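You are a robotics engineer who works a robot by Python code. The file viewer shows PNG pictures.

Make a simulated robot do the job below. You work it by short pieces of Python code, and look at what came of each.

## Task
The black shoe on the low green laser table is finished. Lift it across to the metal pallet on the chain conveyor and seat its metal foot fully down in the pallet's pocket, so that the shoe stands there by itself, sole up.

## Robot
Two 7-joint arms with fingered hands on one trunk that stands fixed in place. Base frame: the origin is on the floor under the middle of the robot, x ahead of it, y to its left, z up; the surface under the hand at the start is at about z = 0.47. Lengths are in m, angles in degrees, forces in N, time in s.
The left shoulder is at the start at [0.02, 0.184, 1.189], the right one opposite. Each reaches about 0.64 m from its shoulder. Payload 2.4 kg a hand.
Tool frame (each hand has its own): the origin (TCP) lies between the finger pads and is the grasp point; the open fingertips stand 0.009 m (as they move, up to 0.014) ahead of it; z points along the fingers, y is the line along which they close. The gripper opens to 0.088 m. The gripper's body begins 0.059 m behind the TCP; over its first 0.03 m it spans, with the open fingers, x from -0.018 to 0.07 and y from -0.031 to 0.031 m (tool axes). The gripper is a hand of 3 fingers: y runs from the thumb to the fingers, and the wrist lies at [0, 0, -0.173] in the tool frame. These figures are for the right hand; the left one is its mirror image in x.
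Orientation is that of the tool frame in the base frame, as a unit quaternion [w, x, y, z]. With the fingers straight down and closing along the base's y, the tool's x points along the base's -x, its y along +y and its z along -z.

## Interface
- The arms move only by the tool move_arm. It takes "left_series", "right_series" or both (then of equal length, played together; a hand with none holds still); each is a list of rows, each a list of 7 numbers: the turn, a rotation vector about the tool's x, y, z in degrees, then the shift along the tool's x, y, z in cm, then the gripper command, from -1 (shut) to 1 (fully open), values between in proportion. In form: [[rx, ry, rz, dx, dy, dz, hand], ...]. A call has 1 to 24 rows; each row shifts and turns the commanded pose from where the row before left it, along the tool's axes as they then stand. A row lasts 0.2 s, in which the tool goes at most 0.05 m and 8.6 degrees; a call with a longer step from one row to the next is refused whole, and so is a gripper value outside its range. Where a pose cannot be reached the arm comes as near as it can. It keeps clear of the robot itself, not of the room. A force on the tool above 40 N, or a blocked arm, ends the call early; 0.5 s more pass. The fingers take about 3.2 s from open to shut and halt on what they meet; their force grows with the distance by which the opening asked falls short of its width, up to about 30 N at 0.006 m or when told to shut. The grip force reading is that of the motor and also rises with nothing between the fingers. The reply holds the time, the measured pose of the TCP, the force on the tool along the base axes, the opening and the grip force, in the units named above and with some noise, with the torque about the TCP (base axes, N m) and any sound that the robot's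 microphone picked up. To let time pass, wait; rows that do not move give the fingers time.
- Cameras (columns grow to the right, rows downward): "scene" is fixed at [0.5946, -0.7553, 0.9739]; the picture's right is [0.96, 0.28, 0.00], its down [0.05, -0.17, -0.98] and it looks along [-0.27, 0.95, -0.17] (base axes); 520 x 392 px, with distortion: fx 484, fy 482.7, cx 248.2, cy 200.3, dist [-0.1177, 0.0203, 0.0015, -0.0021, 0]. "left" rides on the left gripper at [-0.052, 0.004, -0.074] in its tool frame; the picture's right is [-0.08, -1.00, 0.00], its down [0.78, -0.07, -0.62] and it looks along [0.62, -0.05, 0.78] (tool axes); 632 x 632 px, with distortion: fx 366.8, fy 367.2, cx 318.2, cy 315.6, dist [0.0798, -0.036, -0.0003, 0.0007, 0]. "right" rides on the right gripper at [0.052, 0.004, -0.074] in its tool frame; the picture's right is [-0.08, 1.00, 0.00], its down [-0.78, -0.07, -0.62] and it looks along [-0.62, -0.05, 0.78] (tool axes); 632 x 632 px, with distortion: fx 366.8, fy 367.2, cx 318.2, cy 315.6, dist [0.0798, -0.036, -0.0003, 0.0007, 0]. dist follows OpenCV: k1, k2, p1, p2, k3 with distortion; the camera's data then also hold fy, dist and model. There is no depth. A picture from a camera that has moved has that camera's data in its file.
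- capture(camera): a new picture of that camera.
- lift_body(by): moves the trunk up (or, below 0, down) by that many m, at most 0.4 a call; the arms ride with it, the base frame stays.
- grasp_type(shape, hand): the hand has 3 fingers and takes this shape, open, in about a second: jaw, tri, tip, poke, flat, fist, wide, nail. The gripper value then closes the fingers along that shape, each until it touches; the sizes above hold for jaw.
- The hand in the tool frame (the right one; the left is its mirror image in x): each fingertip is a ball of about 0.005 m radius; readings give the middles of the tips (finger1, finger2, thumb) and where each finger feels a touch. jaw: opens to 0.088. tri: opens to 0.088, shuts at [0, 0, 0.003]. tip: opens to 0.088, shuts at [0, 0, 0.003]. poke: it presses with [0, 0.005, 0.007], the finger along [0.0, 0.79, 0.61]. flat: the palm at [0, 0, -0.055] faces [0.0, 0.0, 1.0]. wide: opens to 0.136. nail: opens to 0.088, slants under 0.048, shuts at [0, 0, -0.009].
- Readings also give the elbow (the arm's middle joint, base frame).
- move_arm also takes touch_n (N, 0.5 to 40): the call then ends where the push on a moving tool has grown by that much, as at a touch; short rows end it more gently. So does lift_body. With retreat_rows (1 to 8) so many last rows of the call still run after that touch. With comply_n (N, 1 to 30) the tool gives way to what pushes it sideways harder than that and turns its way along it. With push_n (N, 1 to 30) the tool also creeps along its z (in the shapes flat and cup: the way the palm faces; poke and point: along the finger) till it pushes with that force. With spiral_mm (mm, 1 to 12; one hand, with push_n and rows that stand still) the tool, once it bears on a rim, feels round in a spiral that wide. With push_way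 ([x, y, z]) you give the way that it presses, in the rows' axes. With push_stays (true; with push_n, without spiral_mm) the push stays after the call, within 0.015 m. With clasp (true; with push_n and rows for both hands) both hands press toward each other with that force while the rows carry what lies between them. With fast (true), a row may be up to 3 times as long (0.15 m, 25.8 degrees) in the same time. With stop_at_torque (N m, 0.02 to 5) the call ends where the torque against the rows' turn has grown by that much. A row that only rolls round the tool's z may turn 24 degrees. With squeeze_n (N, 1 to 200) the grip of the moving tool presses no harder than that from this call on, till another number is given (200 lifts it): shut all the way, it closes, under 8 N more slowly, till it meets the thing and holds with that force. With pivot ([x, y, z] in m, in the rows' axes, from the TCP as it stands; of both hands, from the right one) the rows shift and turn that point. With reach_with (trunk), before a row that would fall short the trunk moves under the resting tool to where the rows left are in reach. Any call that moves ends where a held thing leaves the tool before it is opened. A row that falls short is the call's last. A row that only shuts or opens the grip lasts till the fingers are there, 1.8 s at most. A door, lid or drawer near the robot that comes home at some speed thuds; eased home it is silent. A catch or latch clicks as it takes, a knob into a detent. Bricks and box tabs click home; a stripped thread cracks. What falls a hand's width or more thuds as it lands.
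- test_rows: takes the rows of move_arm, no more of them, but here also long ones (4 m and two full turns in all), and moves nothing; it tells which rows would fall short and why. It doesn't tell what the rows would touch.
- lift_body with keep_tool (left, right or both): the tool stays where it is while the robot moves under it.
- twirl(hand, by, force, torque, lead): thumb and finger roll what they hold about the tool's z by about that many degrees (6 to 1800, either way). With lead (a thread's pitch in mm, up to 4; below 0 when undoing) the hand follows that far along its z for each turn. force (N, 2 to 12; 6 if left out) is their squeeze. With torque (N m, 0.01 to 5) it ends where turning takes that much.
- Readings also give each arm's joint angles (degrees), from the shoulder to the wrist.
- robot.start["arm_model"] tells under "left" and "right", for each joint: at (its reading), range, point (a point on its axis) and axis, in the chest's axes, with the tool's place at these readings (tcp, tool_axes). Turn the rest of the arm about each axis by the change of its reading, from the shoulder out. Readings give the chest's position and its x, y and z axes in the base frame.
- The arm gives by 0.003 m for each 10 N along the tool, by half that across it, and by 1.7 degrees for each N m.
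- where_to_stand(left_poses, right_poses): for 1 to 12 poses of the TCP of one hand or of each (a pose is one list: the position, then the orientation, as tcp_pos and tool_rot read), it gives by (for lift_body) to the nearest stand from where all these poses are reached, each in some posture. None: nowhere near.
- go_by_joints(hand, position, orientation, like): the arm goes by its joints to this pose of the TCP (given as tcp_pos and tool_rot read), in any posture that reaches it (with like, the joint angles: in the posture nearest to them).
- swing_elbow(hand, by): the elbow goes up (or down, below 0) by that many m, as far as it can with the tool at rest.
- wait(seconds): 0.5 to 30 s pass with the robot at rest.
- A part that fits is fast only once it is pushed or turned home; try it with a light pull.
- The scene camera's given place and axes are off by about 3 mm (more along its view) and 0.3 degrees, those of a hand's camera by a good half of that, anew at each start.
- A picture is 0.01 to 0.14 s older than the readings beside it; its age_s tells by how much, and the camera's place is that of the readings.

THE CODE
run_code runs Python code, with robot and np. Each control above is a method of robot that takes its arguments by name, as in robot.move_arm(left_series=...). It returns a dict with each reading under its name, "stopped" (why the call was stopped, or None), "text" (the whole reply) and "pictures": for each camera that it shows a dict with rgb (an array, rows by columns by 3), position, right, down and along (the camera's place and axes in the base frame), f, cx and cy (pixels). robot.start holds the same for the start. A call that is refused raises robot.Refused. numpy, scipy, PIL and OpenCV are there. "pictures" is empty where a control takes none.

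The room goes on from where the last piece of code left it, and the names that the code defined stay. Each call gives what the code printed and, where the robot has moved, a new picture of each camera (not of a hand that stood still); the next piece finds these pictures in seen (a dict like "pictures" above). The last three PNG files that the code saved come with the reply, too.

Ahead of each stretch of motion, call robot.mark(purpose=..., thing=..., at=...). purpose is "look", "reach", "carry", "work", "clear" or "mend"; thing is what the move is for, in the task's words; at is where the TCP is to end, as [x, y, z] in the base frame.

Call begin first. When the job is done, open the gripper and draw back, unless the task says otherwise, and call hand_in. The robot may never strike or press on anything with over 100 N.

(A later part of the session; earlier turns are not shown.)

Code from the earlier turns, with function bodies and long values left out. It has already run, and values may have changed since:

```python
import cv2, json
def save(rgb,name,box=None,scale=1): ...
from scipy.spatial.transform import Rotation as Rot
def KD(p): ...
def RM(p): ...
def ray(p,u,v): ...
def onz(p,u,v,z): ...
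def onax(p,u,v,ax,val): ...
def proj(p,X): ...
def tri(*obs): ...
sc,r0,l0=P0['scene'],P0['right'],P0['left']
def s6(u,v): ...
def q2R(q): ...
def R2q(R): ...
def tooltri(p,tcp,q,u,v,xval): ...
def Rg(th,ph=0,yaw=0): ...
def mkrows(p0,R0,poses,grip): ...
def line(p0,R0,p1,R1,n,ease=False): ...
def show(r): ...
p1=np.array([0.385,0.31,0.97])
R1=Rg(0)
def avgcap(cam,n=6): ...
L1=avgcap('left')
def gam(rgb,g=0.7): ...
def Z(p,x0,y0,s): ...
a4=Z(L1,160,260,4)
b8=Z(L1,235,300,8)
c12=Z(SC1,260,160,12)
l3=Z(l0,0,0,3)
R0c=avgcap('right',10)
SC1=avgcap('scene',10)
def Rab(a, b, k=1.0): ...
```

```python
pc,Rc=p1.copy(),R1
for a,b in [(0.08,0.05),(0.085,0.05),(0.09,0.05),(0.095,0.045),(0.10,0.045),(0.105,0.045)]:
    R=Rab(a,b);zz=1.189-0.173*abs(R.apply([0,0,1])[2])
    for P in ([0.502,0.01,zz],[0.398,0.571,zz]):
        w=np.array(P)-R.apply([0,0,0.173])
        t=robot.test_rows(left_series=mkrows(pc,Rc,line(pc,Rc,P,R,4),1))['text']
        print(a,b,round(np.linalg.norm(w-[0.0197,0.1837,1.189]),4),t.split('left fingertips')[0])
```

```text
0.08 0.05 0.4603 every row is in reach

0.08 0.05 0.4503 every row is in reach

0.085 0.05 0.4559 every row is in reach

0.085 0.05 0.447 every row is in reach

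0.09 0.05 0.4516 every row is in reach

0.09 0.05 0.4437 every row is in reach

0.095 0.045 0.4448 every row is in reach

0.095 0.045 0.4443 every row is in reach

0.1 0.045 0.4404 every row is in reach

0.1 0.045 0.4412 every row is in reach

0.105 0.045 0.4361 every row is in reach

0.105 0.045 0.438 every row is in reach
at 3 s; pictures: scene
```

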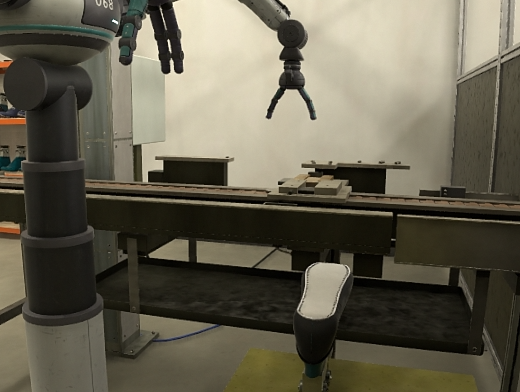

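```python
for a,b in [(0.06,0.05),(0.07,0.05),(0.075,0.05)]:
    R=Rab(a,b);zz=1.189-0.173*abs(R.apply([0,0,1])[2]);P=[0.502,0.01,zz];w=np.array(P)-R.apply([0,0,0.173])
    print(round(np.linalg.norm(w-[0.0197,0.1837,1.189]),4),robot.test_rows(left_series=mkrows(pc,Rc,line(pc,Rc,P,R,4),1))['text'].split('left fingertips')[0])
p2=np.array([0.41,-0.03,1.0]);R2=Rg(28)
rows=mkrows(pc,Rc,line(pc,Rc,p2,R2,10,True),1)
t=robot.test_rows(left_series=rows)['text'];print(t)
if t.startswith('every'):
    robot.mark(purpose='reach',thing='black shoe',at=[0.41,-0.03,0.78])
    r=robot.move_arm(left_series=rows);show(r);pc,Rc=p2,R2
    L2=avgcap('left',4)
    r=robot.lift_body(by=-0.22);show(r);pc=pc+[0,0,-0.22]
    L3=avgcap('left',8);R3c=avgcap('right',8)
    save(gam(L2['rgb']),'a.png',None,1.6)
```

```text
0.4779 left hand would fall short: row 4 (row 4: joint 2 at its end (1 is at the shoulder); short by 0.023 m and 2.0 degrees; no clear posture reaches the last pose from here; it does with the tool turned by [0.0, -29.0, -9.0] degrees about the base axes; with reach_with the robot looks for a place from which the rows are in reach)

0.4691 left hand would fall short: row 4 (row 4: joint 2 at its end (1 is at the shoulder); short by 0.009 m and 1.0 degrees; no clear posture reaches the last pose from here; it does with the tool turned by [-10.0, -9.0, -7.0] degrees about the base axes; with reach_with the robot looks for a place from which the rows are in reach)

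0.4647 every row is in reach

every row is in reach
left fingertips at the last pose, as now bent (base frame): [[0.455, -0.038, 1.019], [0.455, -0.022, 1.019], [0.368, -0.03, 0.973]]
stopped None
time_s 5.8
left_tcp_pos [0.412, -0.0289, 0.9977]
left_tool_rot [0.169, 0.686, 0.686, 0.17]
left_contact_force [0.4, 1.4, 0.0]
left_torque [-0.01, -0.01, 0.01]
left_gripper_width 0.0878
left_grip_force 0.0
left_fingertips [[-0.0079, 0.0486, 0.0031], [0.0077, 0.0491, 0.0025], [0.0003, -0.0499, 0.0038]]
left_joint angles [127.2, -23.5, 26.1, 83.0, -55.4, -27.2, 79.4]
left_elbow [0.2049, 0.0806, 1.2972]
chest position [0.0001, -0.0008, 1.1888]
stopped None
time_s 9.0
left_tcp_pos [0.4133, -0.0301, 0.7799]
left_tool_rot [0.169, 0.686, 0.687, 0.17]
left_contact_force [-0.1, -0.6, -0.4]
left_torque [-0.01, -0.03, 0.02]
left_gripper_width 0.0878
left_grip_force 0.1
left_fingertips [[-0.0079, 0.0486, 0.0031], [0.0077, 0.0491, 0.0025], [0.0003, -0.0499, 0.0038]]
left_joint angles [127.0, -23.3, 26.2, 82.9, -55.6, -27.3, 79.3]
left_elbow [0.2044, 0.0783, 1.0799]
chest position [0.0003, -0.0001, 0.9697]
at 9 s; pictures: scene, right, left, a.png
```

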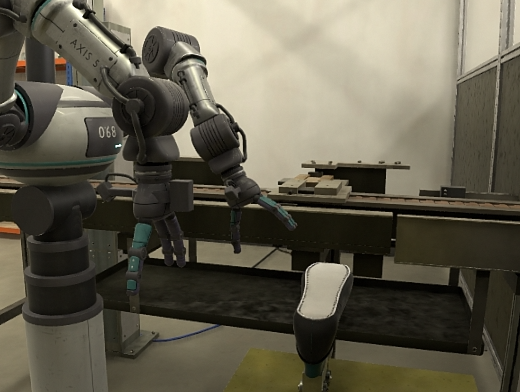

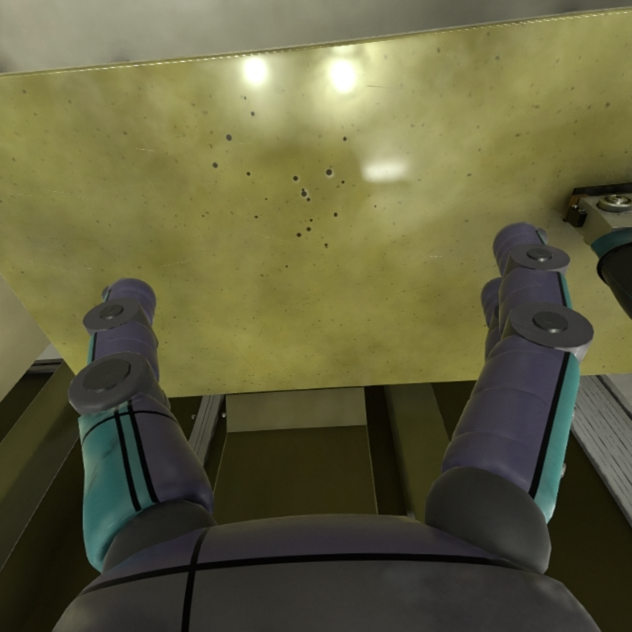

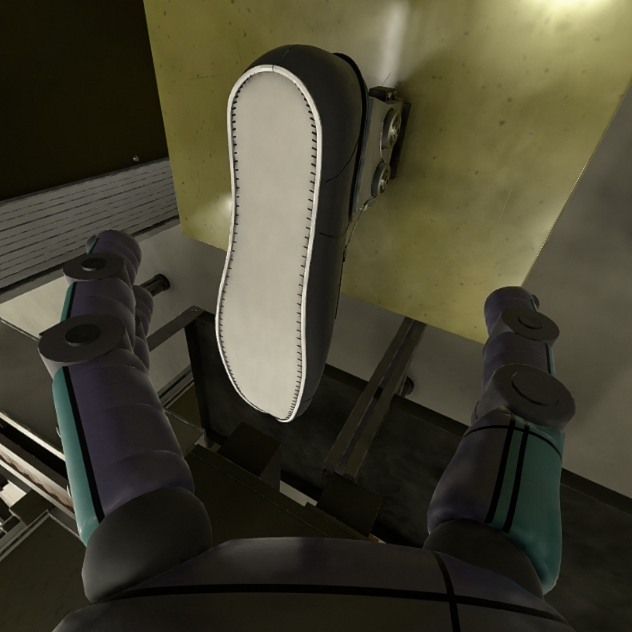

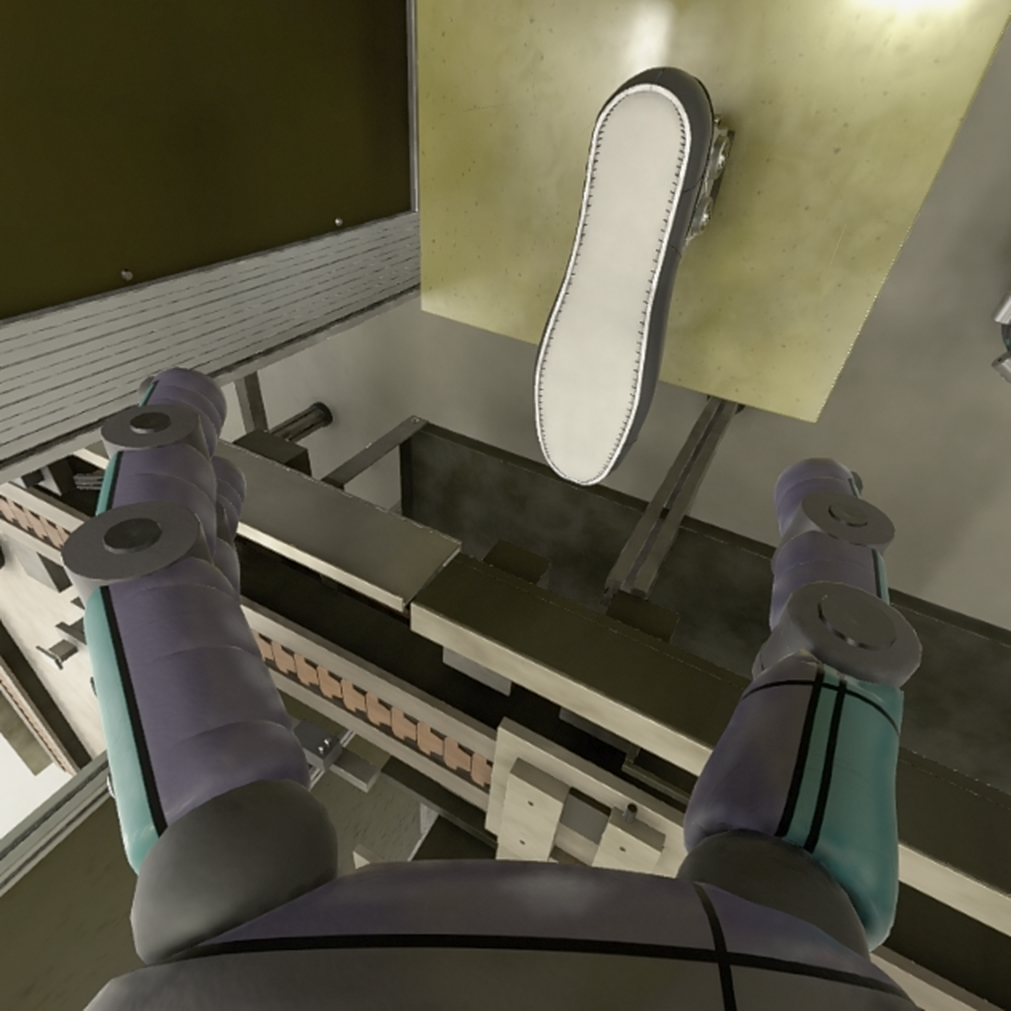

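```python
save(gam(L3['rgb'],0.55),'a.png',(330,70,430,240),7)
save(gam(R3c['rgb'],0.55),'b.png',(552,170,632,270),11)
save(gam(L3['rgb'],0.6),'c.png',(195,30,425,440),3)
```

```text
at 9 s; pictures: a.png, b.png, c.png
```

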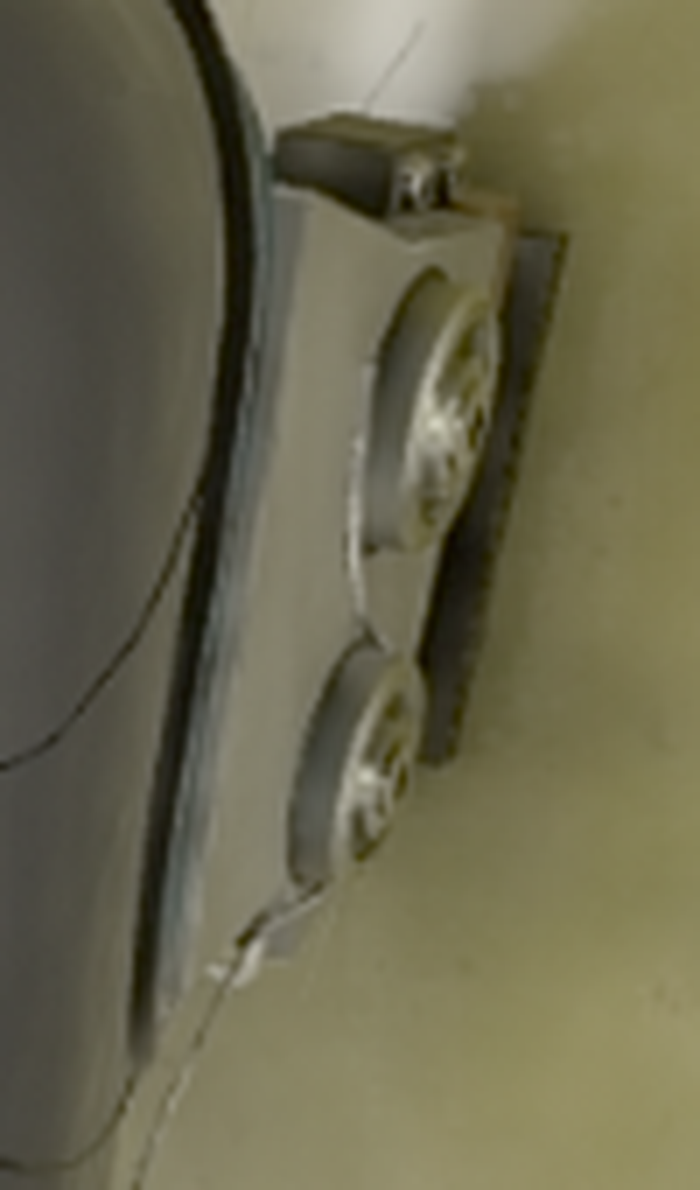

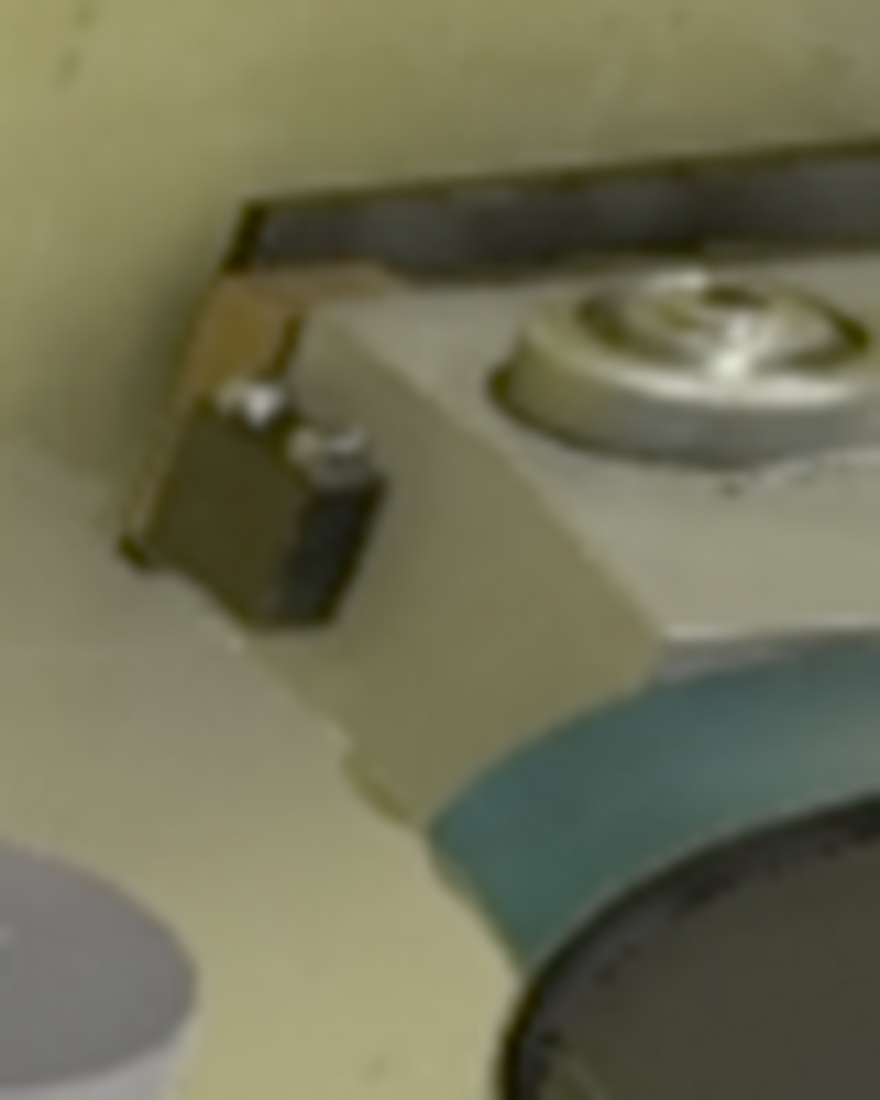

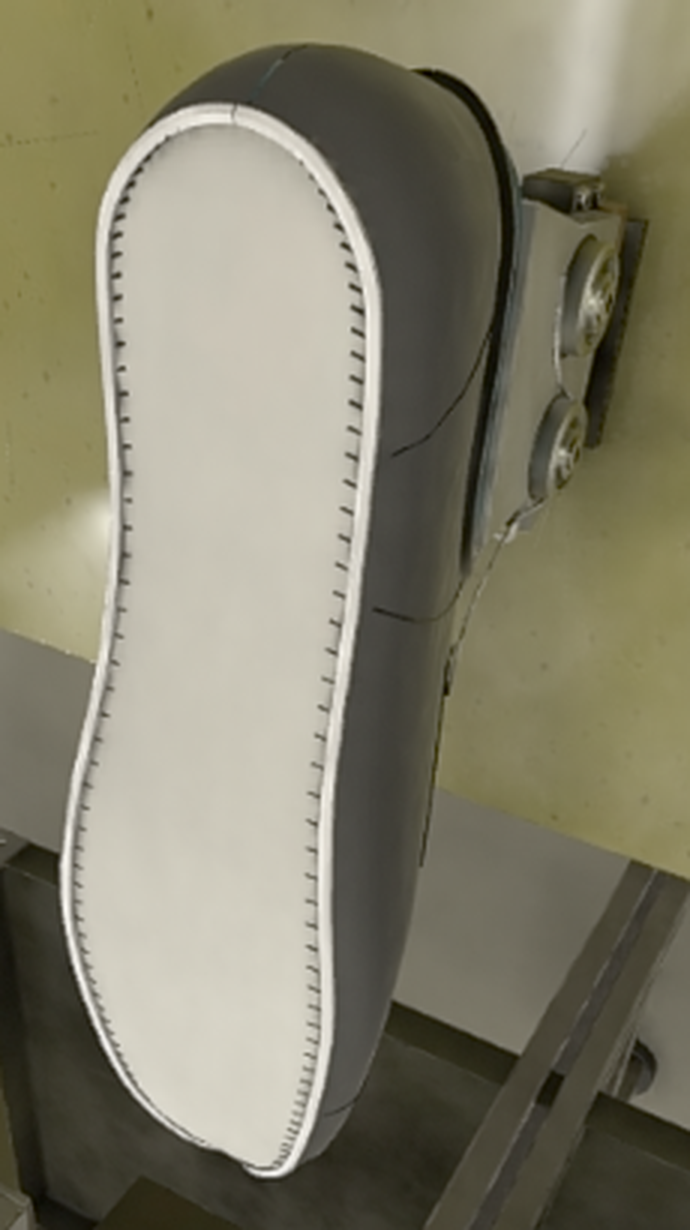

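```python
l7=Z(L3,330,70,7);r11=Z(R3c,552,170,11);r8=Z(R0c,482,115,8);l33=Z(L3,195,30,3);s8=Z(SC1,275,252,8);l2=Z(L2,0,0,1.6)
print('foot near-heel',tri(l7(568,233),r11(245,202)),tri(l7(568,233),r8(133,184)),tri(r11(245,202),r8(133,184)))
print('foot near-toe',tri(l7(455,765),r8(497,143)))
for z in (0.468,0.47,0.473):
    print(z,onz(*l7(568,233),z),onz(*l7(455,765),z),'|',onz(*r11(245,202),z),onz(*r11(118,548),z),onz(*r11(878,137),z),'|',onz(*r8(133,184),z),onz(*r8(497,143),z))
print('seam1',tri(l33(391,456),r8(790,412)),'seam2',tri(l33(374,610),r8(1022,395)))
print('heel seam',tri(l33(235,103),s8(305,546)),tri(l33(235,103),l2(652,84)))
print('roller1',tri(l7(475,415),r11(730,298)),'roller2',tri(l7(398,785),r8(562,178)))
print('body top corner',tri(l7(308,192),r11(665,635)))
# rectified top views
def ortho(p,z,x0,x1,y0,y1,res):
    xs=np.arange(x0,x1,res);ys=np.arange(y1,y0,-res);X,Y=np.meshgrid(xs,ys)
    uv=proj(p,np.stack([X.ravel(),Y.ravel(),np.full(X.size,z)],1)).reshape(*X.shape,2).astype(np.float32)
    return cv2.remap(np.asarray(p['rgb'],np.float32),uv[...,0],uv[...,1],cv2.INTER_CUBIC)
ims=[]
for p in (L2,L3,R0c,SC1):
    im=gam(ortho(p,0.67,0.44,0.56,-0.1,0.24,0.0004)).astype(np.uint8).copy()
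    for x in (0.47,0.5,0.53): cv2.line(im,(int(round((x-.44)/.0004)),0),(int(round((x-.44)/.0004)),850),(255,0,0),1)
    for y in (-0.05,0,0.05,0.1,0.15,0.2): cv2.line(im,(0,int(round((.24-y)/.0004))),(300,int(round((.24-y)/.0004))),(0,0,255),1)
    ims.append(im)
save(np.hstack(ims),'a.png')
```

```text
foot near-heel (array([ 0.4832, -0.0306,  0.4657]), [0.0004, 0.0004]) (array([ 0.4847, -0.0295,  0.4584]), [0.0, 0.0]) (array([ 0.4804, -0.0359,  0.4736]), [0.0001, 0.0001])
foot near-toe (array([0.4844, 0.0378, 0.4587]), [0.0, 0.0])
0.468 [ 0.4822 -0.0308  0.468 ] [0.4819 0.0349 0.468 ] | [ 0.4827 -0.0322  0.468 ] [ 0.5187 -0.0324  0.468 ] [0.4822 0.0256 0.468 ] | [ 0.4821 -0.0336  0.468 ] [0.4818 0.0329 0.468 ]
0.47 [ 0.4817 -0.0311  0.47  ] [0.4814 0.0342 0.47  ] | [ 0.4818 -0.0335  0.47  ] [ 0.5177 -0.0337  0.47  ] [0.4814 0.024  0.47  ] | [ 0.4815 -0.0344  0.47  ] [0.4813 0.0318 0.47  ]
0.473 [ 0.4809 -0.0315  0.473 ] [0.4806 0.0333 0.473 ] | [ 0.4806 -0.0354  0.473 ] [ 0.5162 -0.0356  0.473 ] [0.4801 0.0217 0.473 ] | [ 0.4807 -0.0357  0.473 ] [0.4805 0.0303 0.473 ]
seam1 (array([ 0.4723, -0.0128,  0.6518]), [0.0003, 0.0003]) seam2 (array([0.4743, 0.0205, 0.6488]), [0.0004, 0.0004])
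heel seam (array([ 0.4989, -0.0645,  0.6656]), [0.0002, 0.0002]) (array([ 0.4985, -0.0638,  0.6662]), [0.0007, 0.0007])
roller1 (array([ 0.4758, -0.0185,  0.5156]), [0.0, 0.0]) roller2 (array([0.4799, 0.0284, 0.5018]), [0.0001, 0.0001])
body top corner (array([ 0.4862, -0.0431,  0.556 ]), [0.0002, 0.0002])
at 9 s; pictures: a.png
```

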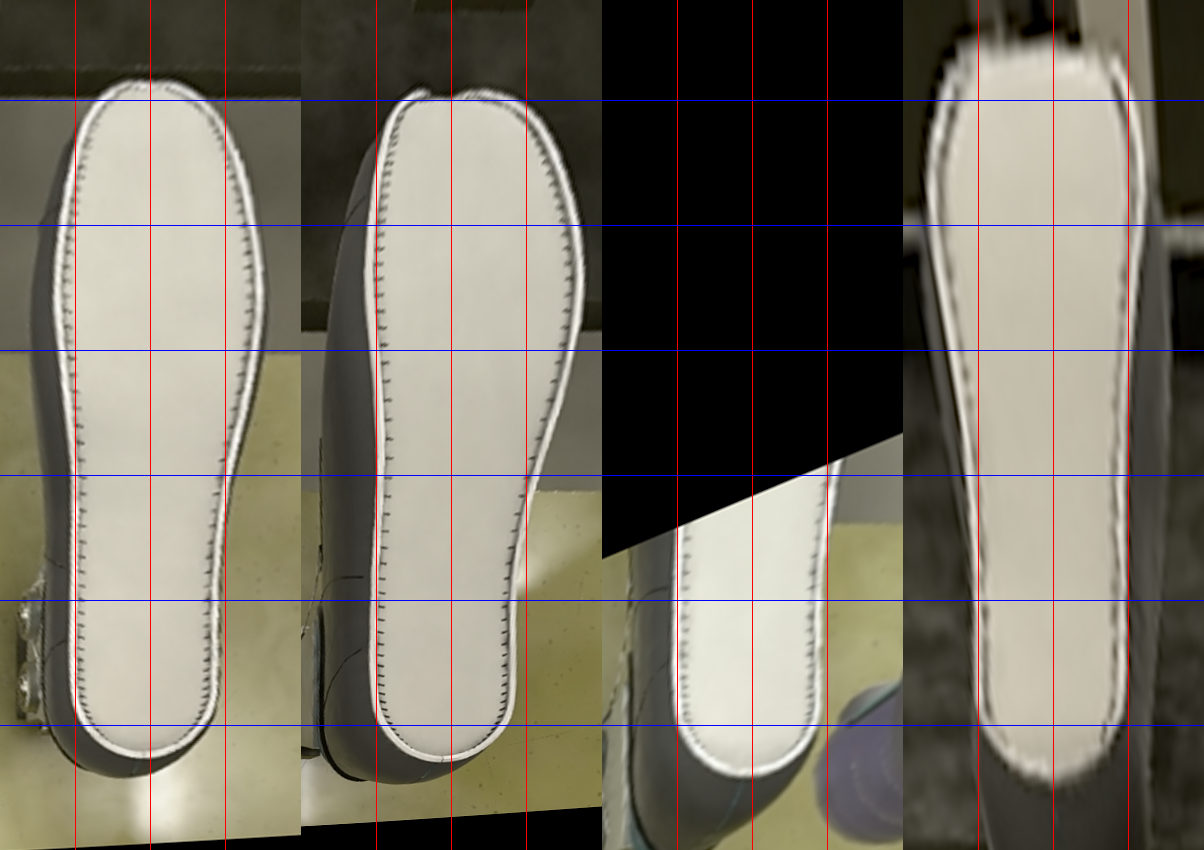

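```python
SC3=avgcap('scene',10)
save(gam(SC3['rgb'],0.55),'a.png',(210,170,370,380),5.5)
im=gam(L3['rgb'],0.6).astype(np.uint8);im=cv2.resize(im,None,fx=2,fy=2,interpolation=cv2.INTER_CUBIC)
rr=robot.capture(camera='left');Rm=q2R(rr['left_tool_rot']);pm=np.array(rr['left_tcp_pos'])
for t in rr['left_fingertips']:
    X=pm+Rm.apply(t);uv=proj(rr['pictures']['left'],X)[0];d=np.linalg.norm(X-rr['pictures']['left']['position'])
    cv2.circle(im,(int(uv[0]*2),int(uv[1]*2)),3,(255,0,0),-1)
save(im[400:1200],'b.png')
print(rr['text'])
```

```text
Traceback (most recent call last):
  File "code14", line 5, in <module>
    rr=robot.capture(camera='left');Rm=q2R(rr['left_tool_rot']);pm=np.array(rr['left_tcp_pos'])
                                           ~~^^^^^^^^^^^^^^^^^
KeyError: 'left_tool_rot'
at 9 s; pictures: a.png
```

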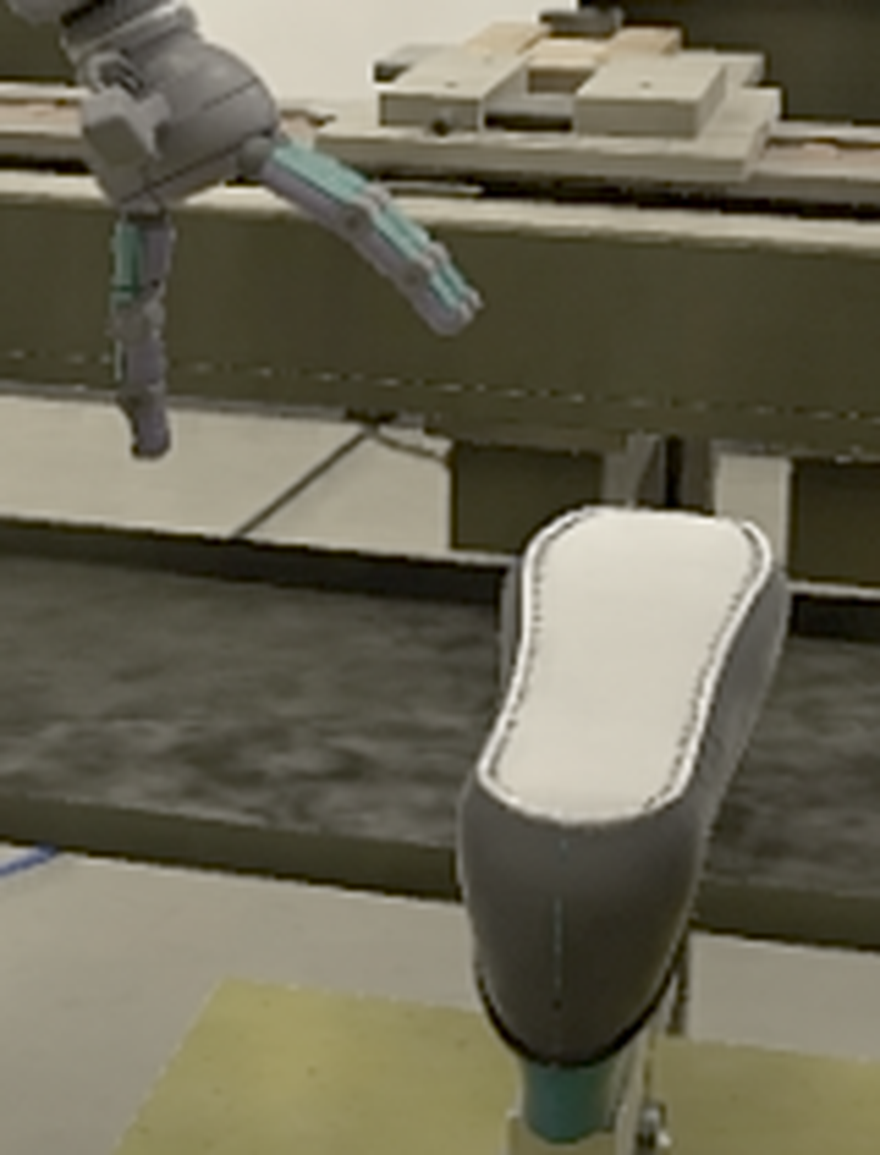

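```python
print(rr.keys())
s55=Z(SC3,210,170,5.5)
for uv in [(478,770),(466,800),(458,840),(459,870),(466,905),(474,945),(478,985)]:
    print(uv,onax(*s55(*uv),1,-0.035),onax(*s55(*uv),1,-0.02))
Rm=q2R(r['left_tool_rot']);pm=np.array(r['left_tcp_pos'])
for n,uv,x in [('th tip',(151,441),0),('th dist',(138,410),-.006),('th mid',(136,322),-.007),('th base',(143,208),-.008),('f tip',(447,318),-.008),('f dist',(413,277),-.013),('f mid',(356,217),-.014),('f base',(255,155),-.015)]:
    p,u,v=s55(*uv);print(n,tooltri(p,pm,r['left_tool_rot'],u,v,x))
# side seam 2 (assumed in a plane y=const) and seam 1
print('seam2')
for uv in [(374,610),(390,614),(405,618),(420,619),(435,616),(448,608),(456,595)]:
    print(onax(*l33(*uv),1,0.012),onax(*l33(*uv),1,0.016),onax(*l33(*uv),1,0.02))
print('collar',[tri(l33(*a),r8(*b)) for a,b in [((467,570),(862,295)),((494,330),(560,333))]])
```

```text
dict_keys(['stopped', 'text', 'taken', 'pictures'])
(478, 770) [ 0.468  -0.035   0.6669] [ 0.4654 -0.02    0.6605]
(466, 800) [ 0.4647 -0.035   0.6572] [ 0.462  -0.02    0.6506]
(458, 840) [ 0.4626 -0.035   0.6443] [ 0.4598 -0.02    0.6374]
(459, 870) [ 0.4631 -0.035   0.6348] [ 0.4603 -0.02    0.6277]
(466, 905) [ 0.4654 -0.035   0.6239] [ 0.4627 -0.02    0.6166]
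(474, 945) [ 0.4681 -0.035   0.6113] [ 0.4655 -0.02    0.6038]
(478, 985) [ 0.4697 -0.035   0.5985] [ 0.4671 -0.02    0.5907]
th tip [ 0.     -0.0513 -0.0016]
th dist [-0.006  -0.048  -0.0122]
th mid [-0.007  -0.0357 -0.036 ]
th base [-0.008  -0.0175 -0.065 ]
f tip [-0.008   0.049   0.0003]
f dist [-0.013   0.0469 -0.0148]
f mid [-0.014   0.0402 -0.0368]
f base [-0.015   0.0222 -0.0648]
seam2
[0.4668 0.012  0.6653] [0.4704 0.016  0.6578] [0.474  0.02   0.6503]
[0.4635 0.012  0.6649] [0.4669 0.016  0.6574] [0.4704 0.02   0.6499]
[0.4604 0.012  0.6646] [0.4637 0.016  0.6571] [0.4669 0.02   0.6496]
[0.4578 0.012  0.6632] [0.461  0.016  0.6556] [0.4642 0.02   0.648 ]
[0.456  0.012  0.6602] [0.4591 0.016  0.6525] [0.4622 0.02   0.6448]
[0.4554 0.012  0.6554] [0.4584 0.016  0.6475] [0.4615 0.02   0.6396]
[0.4565 0.012  0.649 ] [0.4597 0.016  0.6408] [0.4628 0.02   0.6327]
collar [(array([0.4803, 0.0374, 0.5809]), [0.0002, 0.0002]), (array([ 0.4684, -0.0296,  0.6187]), [0.0002, 0.0002])]
at 9 s; pictures: none, as the robot has not moved
```

```python
prof=np.array([(0,0.668),(0.029,0.668),(0.0305,0.666),(0.0338,0.657),(0.0358,0.644),(0.0354,0.635),(0.033,0.624),(0.030,0.611),(0.025,0.597),(0.019,0.583),(0,0.58)])
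poly=np.vstack([prof[:-1],(prof*[-1,1])[::-1][:-1]])+[0.4987,0]
def sd(X):
    return -cv2.pointPolygonTest((poly*1e4).astype(np.float32),(float(X[0]*1e4),float(X[2]*1e4)),True)/1e4
def chain(d): return np.array([(0.020,-0.061),(0.038-0.3*d,-0.033+0.18*d),(0.0462-0.68*d,-0.011+0.3*d),(0.0493-d,0.003+0.33*d)])
def clear(P,R,xo,sg,d):
    c=chain(d);best=(9,)
    for i in range(3):
        for t in np.linspace(0,1,12):
            q=c[i]+(c[i+1]-c[i])*t;X=P+R.apply([xo,sg*q[0],q[1]]);v=sd(X)-0.0055
            if v<best[0]: best=(v,i+t,X)
    return best
def touch(P,R):
    out=[]
    for xo,sg in((-.008,1),(.008,1),(0,-1)):
        for d in np.arange(-0.01,0.03,0.00025):
            b=clear(P,R,xo,sg,d)
            if b[0]<=0: break
        out.append((round(d*1000,1),round(b[1],2),b[2].round(3).tolist()))
    return out
RG=Rab(0.079,0.045)
print(RG.as_matrix().T)
for z in (0.642,0.637,0.632):
  for x in (0.498,0.501,0.504):
    print(x,z,touch(np.array([x,0.01,z]),RG))
```

```text
[[-0.      0.9563  0.2924]
 [ 0.8896 -0.1335  0.4367]
 [ 0.4566  0.2601 -0.8508]]
0.498 0.642 [(np.float64(-0.5), np.float64(1.82), [0.531, -0.008, 0.672]), (np.float64(4.5), np.float64(2.18), [0.533, 0.01, 0.669]), (np.float64(5.8), np.float64(3.0), [0.461, 0.017, 0.619])]
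0.501 0.642 [(np.float64(2.8), np.float64(1.73), [0.531, -0.008, 0.672]), (np.float64(7.8), np.float64(1.91), [0.532, 0.009, 0.671]), (np.float64(2.8), np.float64(3.0), [0.461, 0.017, 0.618])]
0.504 0.642 [(np.float64(6.3), np.float64(1.64), [0.531, -0.007, 0.672]), (np.float64(11.3), np.float64(1.82), [0.532, 0.01, 0.671]), (np.float64(0.0), np.float64(3.0), [0.462, 0.017, 0.618])]
0.498 0.637 [(np.float64(-6.7), np.float64(1.64), [0.53, -0.009, 0.673]), (np.float64(-0.7), np.float64(1.82), [0.531, 0.008, 0.672]), (np.float64(6.8), np.float64(3.0), [0.463, 0.017, 0.614])]
0.501 0.637 [(np.float64(-3.7), np.float64(1.55), [0.53, -0.009, 0.673]), (np.float64(2.3), np.float64(1.73), [0.531, 0.008, 0.672]), (np.float64(4.0), np.float64(3.0), [0.463, 0.017, 0.614])]
0.504 0.637 [(np.float64(-0.2), np.float64(1.45), [0.531, -0.009, 0.673]), (np.float64(5.8), np.float64(1.64), [0.532, 0.008, 0.672]), (np.float64(1.3), np.float64(3.0), [0.463, 0.017, 0.613])]
0.498 0.632 [(np.float64(-10.0), np.float64(1.55), [0.53, -0.01, 0.67]), (np.float64(-7.2), np.float64(1.64), [0.53, 0.006, 0.673]), (np.float64(7.8), np.float64(3.0), [0.464, 0.017, 0.609])]
0.501 0.632 [(np.float64(-10.0), np.float64(1.45), [0.531, -0.01, 0.672]), (np.float64(-4.2), np.float64(1.55), [0.531, 0.006, 0.673]), (np.float64(5.0), np.float64(3.0), [0.464, 0.017, 0.609])]
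0.504 0.632 [(np.float64(-8.2), np.float64(1.36), [0.531, -0.011, 0.672]), (np.float64(-0.7), np.float64(1.45), [0.531, 0.006, 0.672]), (np.float64(2.3), np.float64(2.91), [0.463, 0.017, 0.609])]
at 9 s; pictures: none, as the robot has not moved
```

```python
RG=Rab(0.080,0.045,-0.5);print(RG.as_matrix().T)
for z in (0.646,0.643):
  for x in (0.499,0.501,0.503):
    print(x,z,[(float(a),float(b),c) for a,b,c in touch(np.array([x,0.012,z]),RG)])
G=np.array([0.501,0.012,0.644]);zt=RG.apply([0,0,1]);pre=G-0.04*zt
robot.mark(purpose='reach',thing='black shoe',at=G.tolist())
r=robot.lift_body(by=-0.175,keep_tool='left');show(r)
pm=np.array(r['left_tcp_pos']);Rm=q2R(r['left_tool_rot'])
print(robot.test_rows(left_series=mkrows(pm,Rm,line(pm,Rm,pre,RG,6,True)+line(pre,RG,G+0.004*zt,RG,4),1))['text'])
```

```text
[[-0.1855  0.9632  0.1944]
 [ 0.867   0.0673  0.4937]
 [ 0.4624  0.2601 -0.8476]]
0.499 0.646 [(7.8, 2.27, [0.534, 0.006, 0.669]), (6.8, 2.55, [0.533, 0.022, 0.669]), (3.5, 3.0, [0.461, 0.01, 0.62])]
0.501 0.646 [(10.3, 2.18, [0.534, 0.006, 0.668]), (8.8, 2.45, [0.534, 0.022, 0.669]), (1.5, 3.0, [0.461, 0.01, 0.619])]
0.503 0.646 [(12.8, 2.09, [0.534, 0.005, 0.668]), (11.0, 2.36, [0.534, 0.022, 0.669]), (-0.2, 3.0, [0.461, 0.009, 0.619])]
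0.499 0.643 [(5.5, 1.91, [0.532, 0.004, 0.672]), (5.0, 2.45, [0.534, 0.022, 0.669]), (4.0, 3.0, [0.462, 0.01, 0.617])]
0.501 0.643 [(7.8, 1.82, [0.531, 0.004, 0.672]), (7.0, 2.36, [0.534, 0.022, 0.668]), (2.3, 3.0, [0.462, 0.01, 0.617])]
0.503 0.643 [(10.0, 1.82, [0.532, 0.004, 0.671]), (9.0, 2.18, [0.534, 0.021, 0.669]), (0.3, 3.0, [0.462, 0.009, 0.616])]
stopped None
time_s 12.1
left_tcp_pos [0.4133, -0.0301, 0.7797]
left_tool_rot [0.17, 0.688, 0.685, 0.17]
left_contact_force [0.2, 0.5, 0.2]
left_torque [0.0, -0.02, 0.0]
left_gripper_width 0.0878
left_grip_force 0.0
left_fingertips [[-0.0079, 0.0486, 0.0031], [0.0077, 0.0491, 0.0025], [0.0003, -0.0499, 0.0038]]
left_joint angles [142.6, -9.8, 44.4, 72.3, -43.9, -57.3, 57.2]
left_elbow [0.1753, 0.1282, 0.9665]
chest position [0.0007, 0.0007, 0.794]
every row is in reach
left fingertips at the last pose, as now bent (base frame): [[0.547, 0.01, 0.659], [0.544, 0.026, 0.662], [0.459, 0.011, 0.612]]
at 12 s; pictures: scene, right
```

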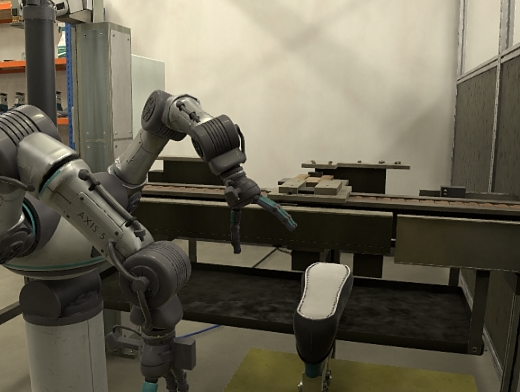

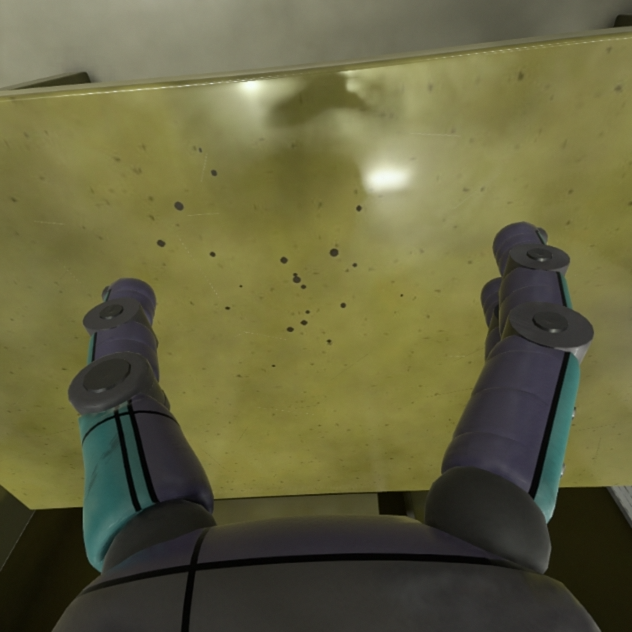

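```python
G=np.array([0.4985,0.012,0.642]);pre=G-0.03*zt
pc=np.array([0.4125,-0.030,0.780]);Rc=R2
r=robot.move_arm(left_series=mkrows(pc,Rc,line(pc,Rc,pre,RG,7,True),1));show(r)
print(pre,R2q(RG))
L4=avgcap('left',6);SC4=avgcap('scene',8)
save(gam(SC4['rgb'],0.55),'a.png',(260,220,390,392),6)
```

```text
stopped None
time_s 14.1
left_tcp_pos [0.4832, 0.0043, 0.6654]
left_tool_rot [0.09, 0.631, 0.724, 0.261]
left_contact_force [0.7, 0.2, 0.5]
left_torque [0.02, 0.02, 0.02]
left_gripper_width 0.0878
left_grip_force 0.0
left_fingertips [[-0.0079, 0.0486, 0.0031], [0.0077, 0.0491, 0.0025], [0.0003, -0.0499, 0.0038]]
left_joint angles [113.4, -19.7, 34.0, 44.8, -59.0, -63.5, 61.5]
left_elbow [0.2315, 0.0897, 0.8623]
chest position [0.0008, 0.0007, 0.7937]
[0.4846 0.0042 0.6674] [0.0924701695765772, 0.631432545959044, 0.7246481694553374, 0.26005237577685675]
at 14 s; pictures: scene, left, a.png
```

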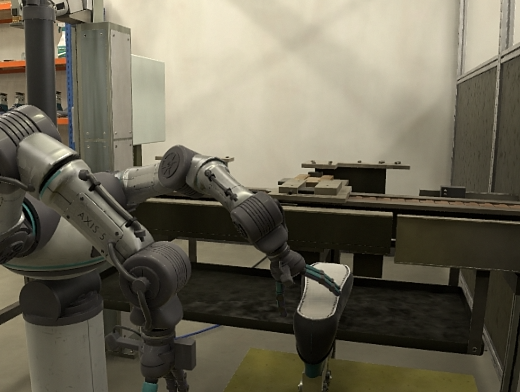

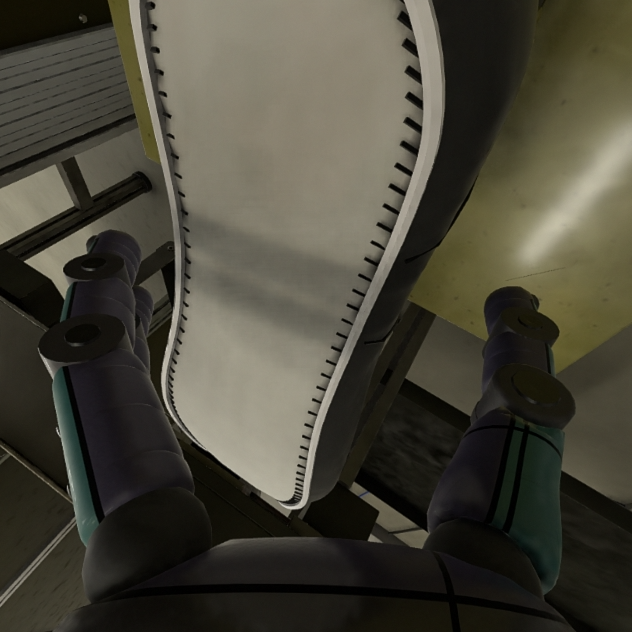

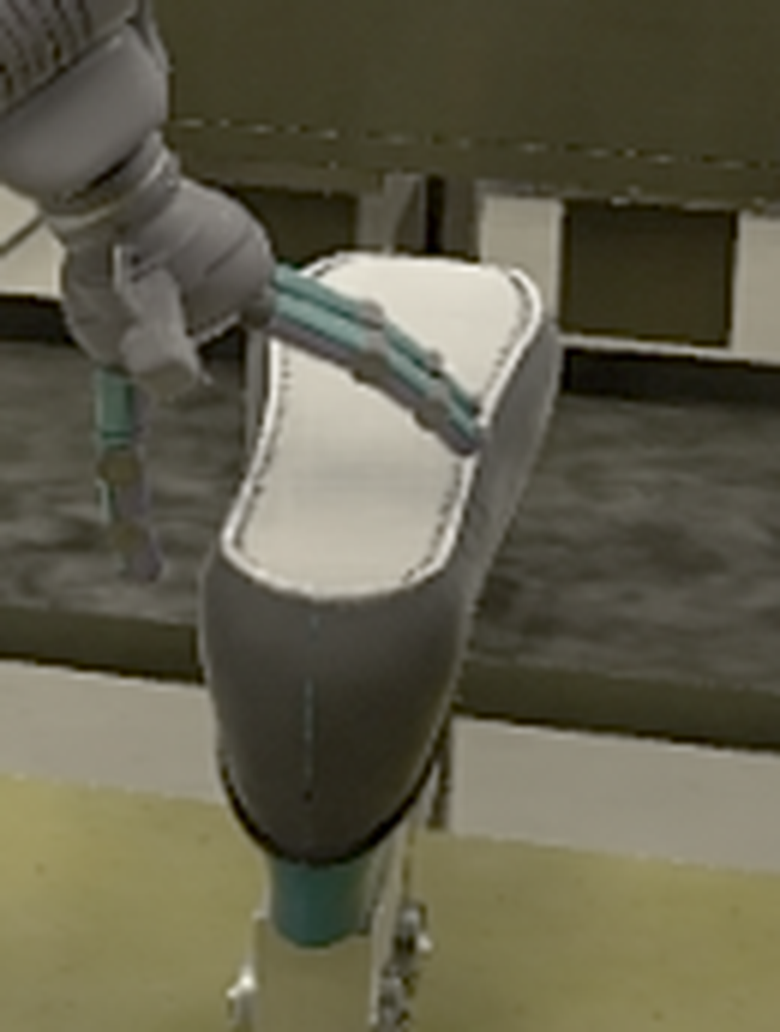

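```python
def orth_grid(ps,z,x0=0.455,x1=0.545,y0=-0.07,y1=0.11,res=0.0002):
    ims=[]
    for p in ps:
        im=gam(ortho(p,z,x0,x1,y0,y1,res)).astype(np.uint8).copy();h,w=im.shape[:2]
        for x in (0.47,0.5,0.53): cv2.line(im,(int(round((x-x0)/res)),0),(int(round((x-x0)/res)),h),(255,0,0),1)
        for y in (-0.05,0,0.05,0.1): cv2.line(im,(0,int(round((y1-y)/res))),(w,int(round((y1-y)/res))),(0,0,255),1)
        ims.append(im)
    return np.hstack(ims)
save(orth_grid((L2,L3,L4),0.667),'a.png')
print(tri(l33(391,456),(L4,406,261)),tri(l33(374,610),(L4,364,341)))
```

```text
(array([ 0.4669, -0.0172,  0.664 ]), [0.0, 0.0]) (array([0.4675, 0.0126, 0.6643]), [0.0001, 0.0001])
at 14 s; pictures: a.png
```

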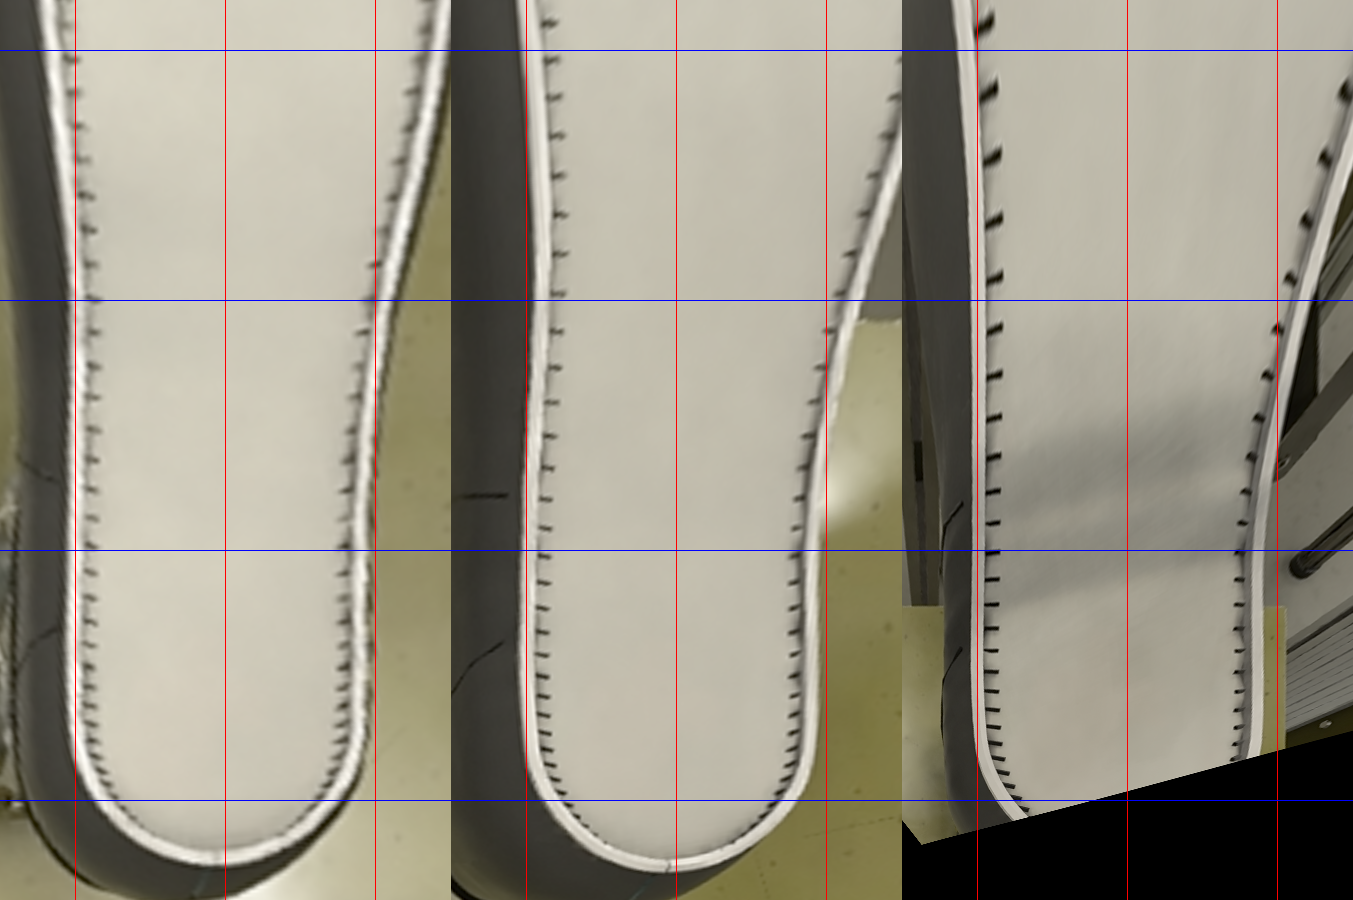

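```python
pm=np.array(r['left_tcp_pos']);Rm=q2R(r['left_tool_rot'])
G=np.array([0.4987,0.012,0.6425])
r=robot.move_arm(left_series=mkrows(pm,RG,line(pm,RG,G,RG,4,True),1));show(r)
L5=avgcap('left',6);SC5=avgcap('scene',6);r5=r
if r['stopped'] is None and np.linalg.norm(np.array(r['left_tcp_pos'])-G)<0.003:
    r=robot.move_arm(left_series=[[0,0,0,0,0,0,-1]]*2,squeeze_n=8);print(r['text'])
L6=avgcap('left',6);SC6=avgcap('scene',6);r6=r
save(np.hstack([gam(p['rgb'],0.55)[235:392,270:370] for p in (SC5,SC6)]),'a.png',None,6)
save(np.hstack([gam(p['rgb'],0.6) for p in (L5,L6)]),'b.png')
```

```text
stopped None
time_s 15.3
left_tcp_pos [0.4995, 0.0126, 0.6411]
left_tool_rot [0.091, 0.631, 0.725, 0.261]
left_contact_force [0.7, -0.2, 1.7]
left_torque [0.03, -0.05, 0.0]
left_gripper_width 0.0878
left_grip_force 0.1
left_fingertips [[-0.0079, 0.0486, 0.0031], [0.0076, 0.0498, 0.0028], [0.0003, -0.0499, 0.0038]]
left_joint angles [105.2, -20.7, 31.8, 34.2, -59.6, -63.4, 56.9]
left_elbow [0.237, 0.0859, 0.8273]
chest position [0.0007, 0.0007, 0.7937]
time_s: 17.1
left_tcp_pos: [0.4993, 0.0126, 0.6416]
left_tool_rot: [0.09, 0.632, 0.725, 0.261]
left_contact_force: [0.6, -0.7, 2.5]
left_mean force: [0.55, -0.15, 1.11]
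left_torque: [0.04, 0.08, -0.02]
left_gripper_width: 0.0786
left_grip_force: 7.1
left_shape: jaw
left_fingertips: [[-0.0082, 0.0428, 0.0039], [0.008, 0.0462, 0.0036], [-0.0004, -0.0399, 0.0046]]
left_touch: [[-0.0074, 0.0402, -0.0128], [0.0082, 0.0407, -0.0101], [-0.0014, -0.0359, 0.0055]]
left_joint angles: [105.2, -20.7, 31.9, 34.1, -59.6, -63.6, 56.7]
left_elbow: [0.237, 0.0859, 0.8273]
right_tcp_pos: [0.363, -0.3035, 0.6274]
right_tool_rot: [0.0, 0.0, 1.0, 0.0]
right_contact_force: [0.5, 0.5, 0.4]
right_mean force: [-0.12, 0.04, -0.09]
right_torque: [-0.01, -0.03, 0.01]
right_gripper_width: 0.0879
right_grip_force: 0.1
right_shape: jaw
right_fingertips: [[0.0075, 0.0491, 0.0047], [-0.0073, 0.0491, 0.0043], [0.0002, -0.05, 0.0042]]
right_joint angles: [137.2, 28.5, 2.3, 89.9, -30.2, -48.4, -87.4]
right_elbow: [0.1835, -0.2965, 0.9274]
left joints allow a turn about the tool's z of: [230.0, -110.0]
trunk travel left (down, up): [-0.007, 0.823]
chest position: [0.0007, 0.0007, 0.7937]
chest axes: [[1.0, 0.0, -0.0002], [0.0, 1.0, 0.0002], [0.0002, -0.0002, 1.0]]
at 17 s; pictures: scene, left, a.png, b.png
```

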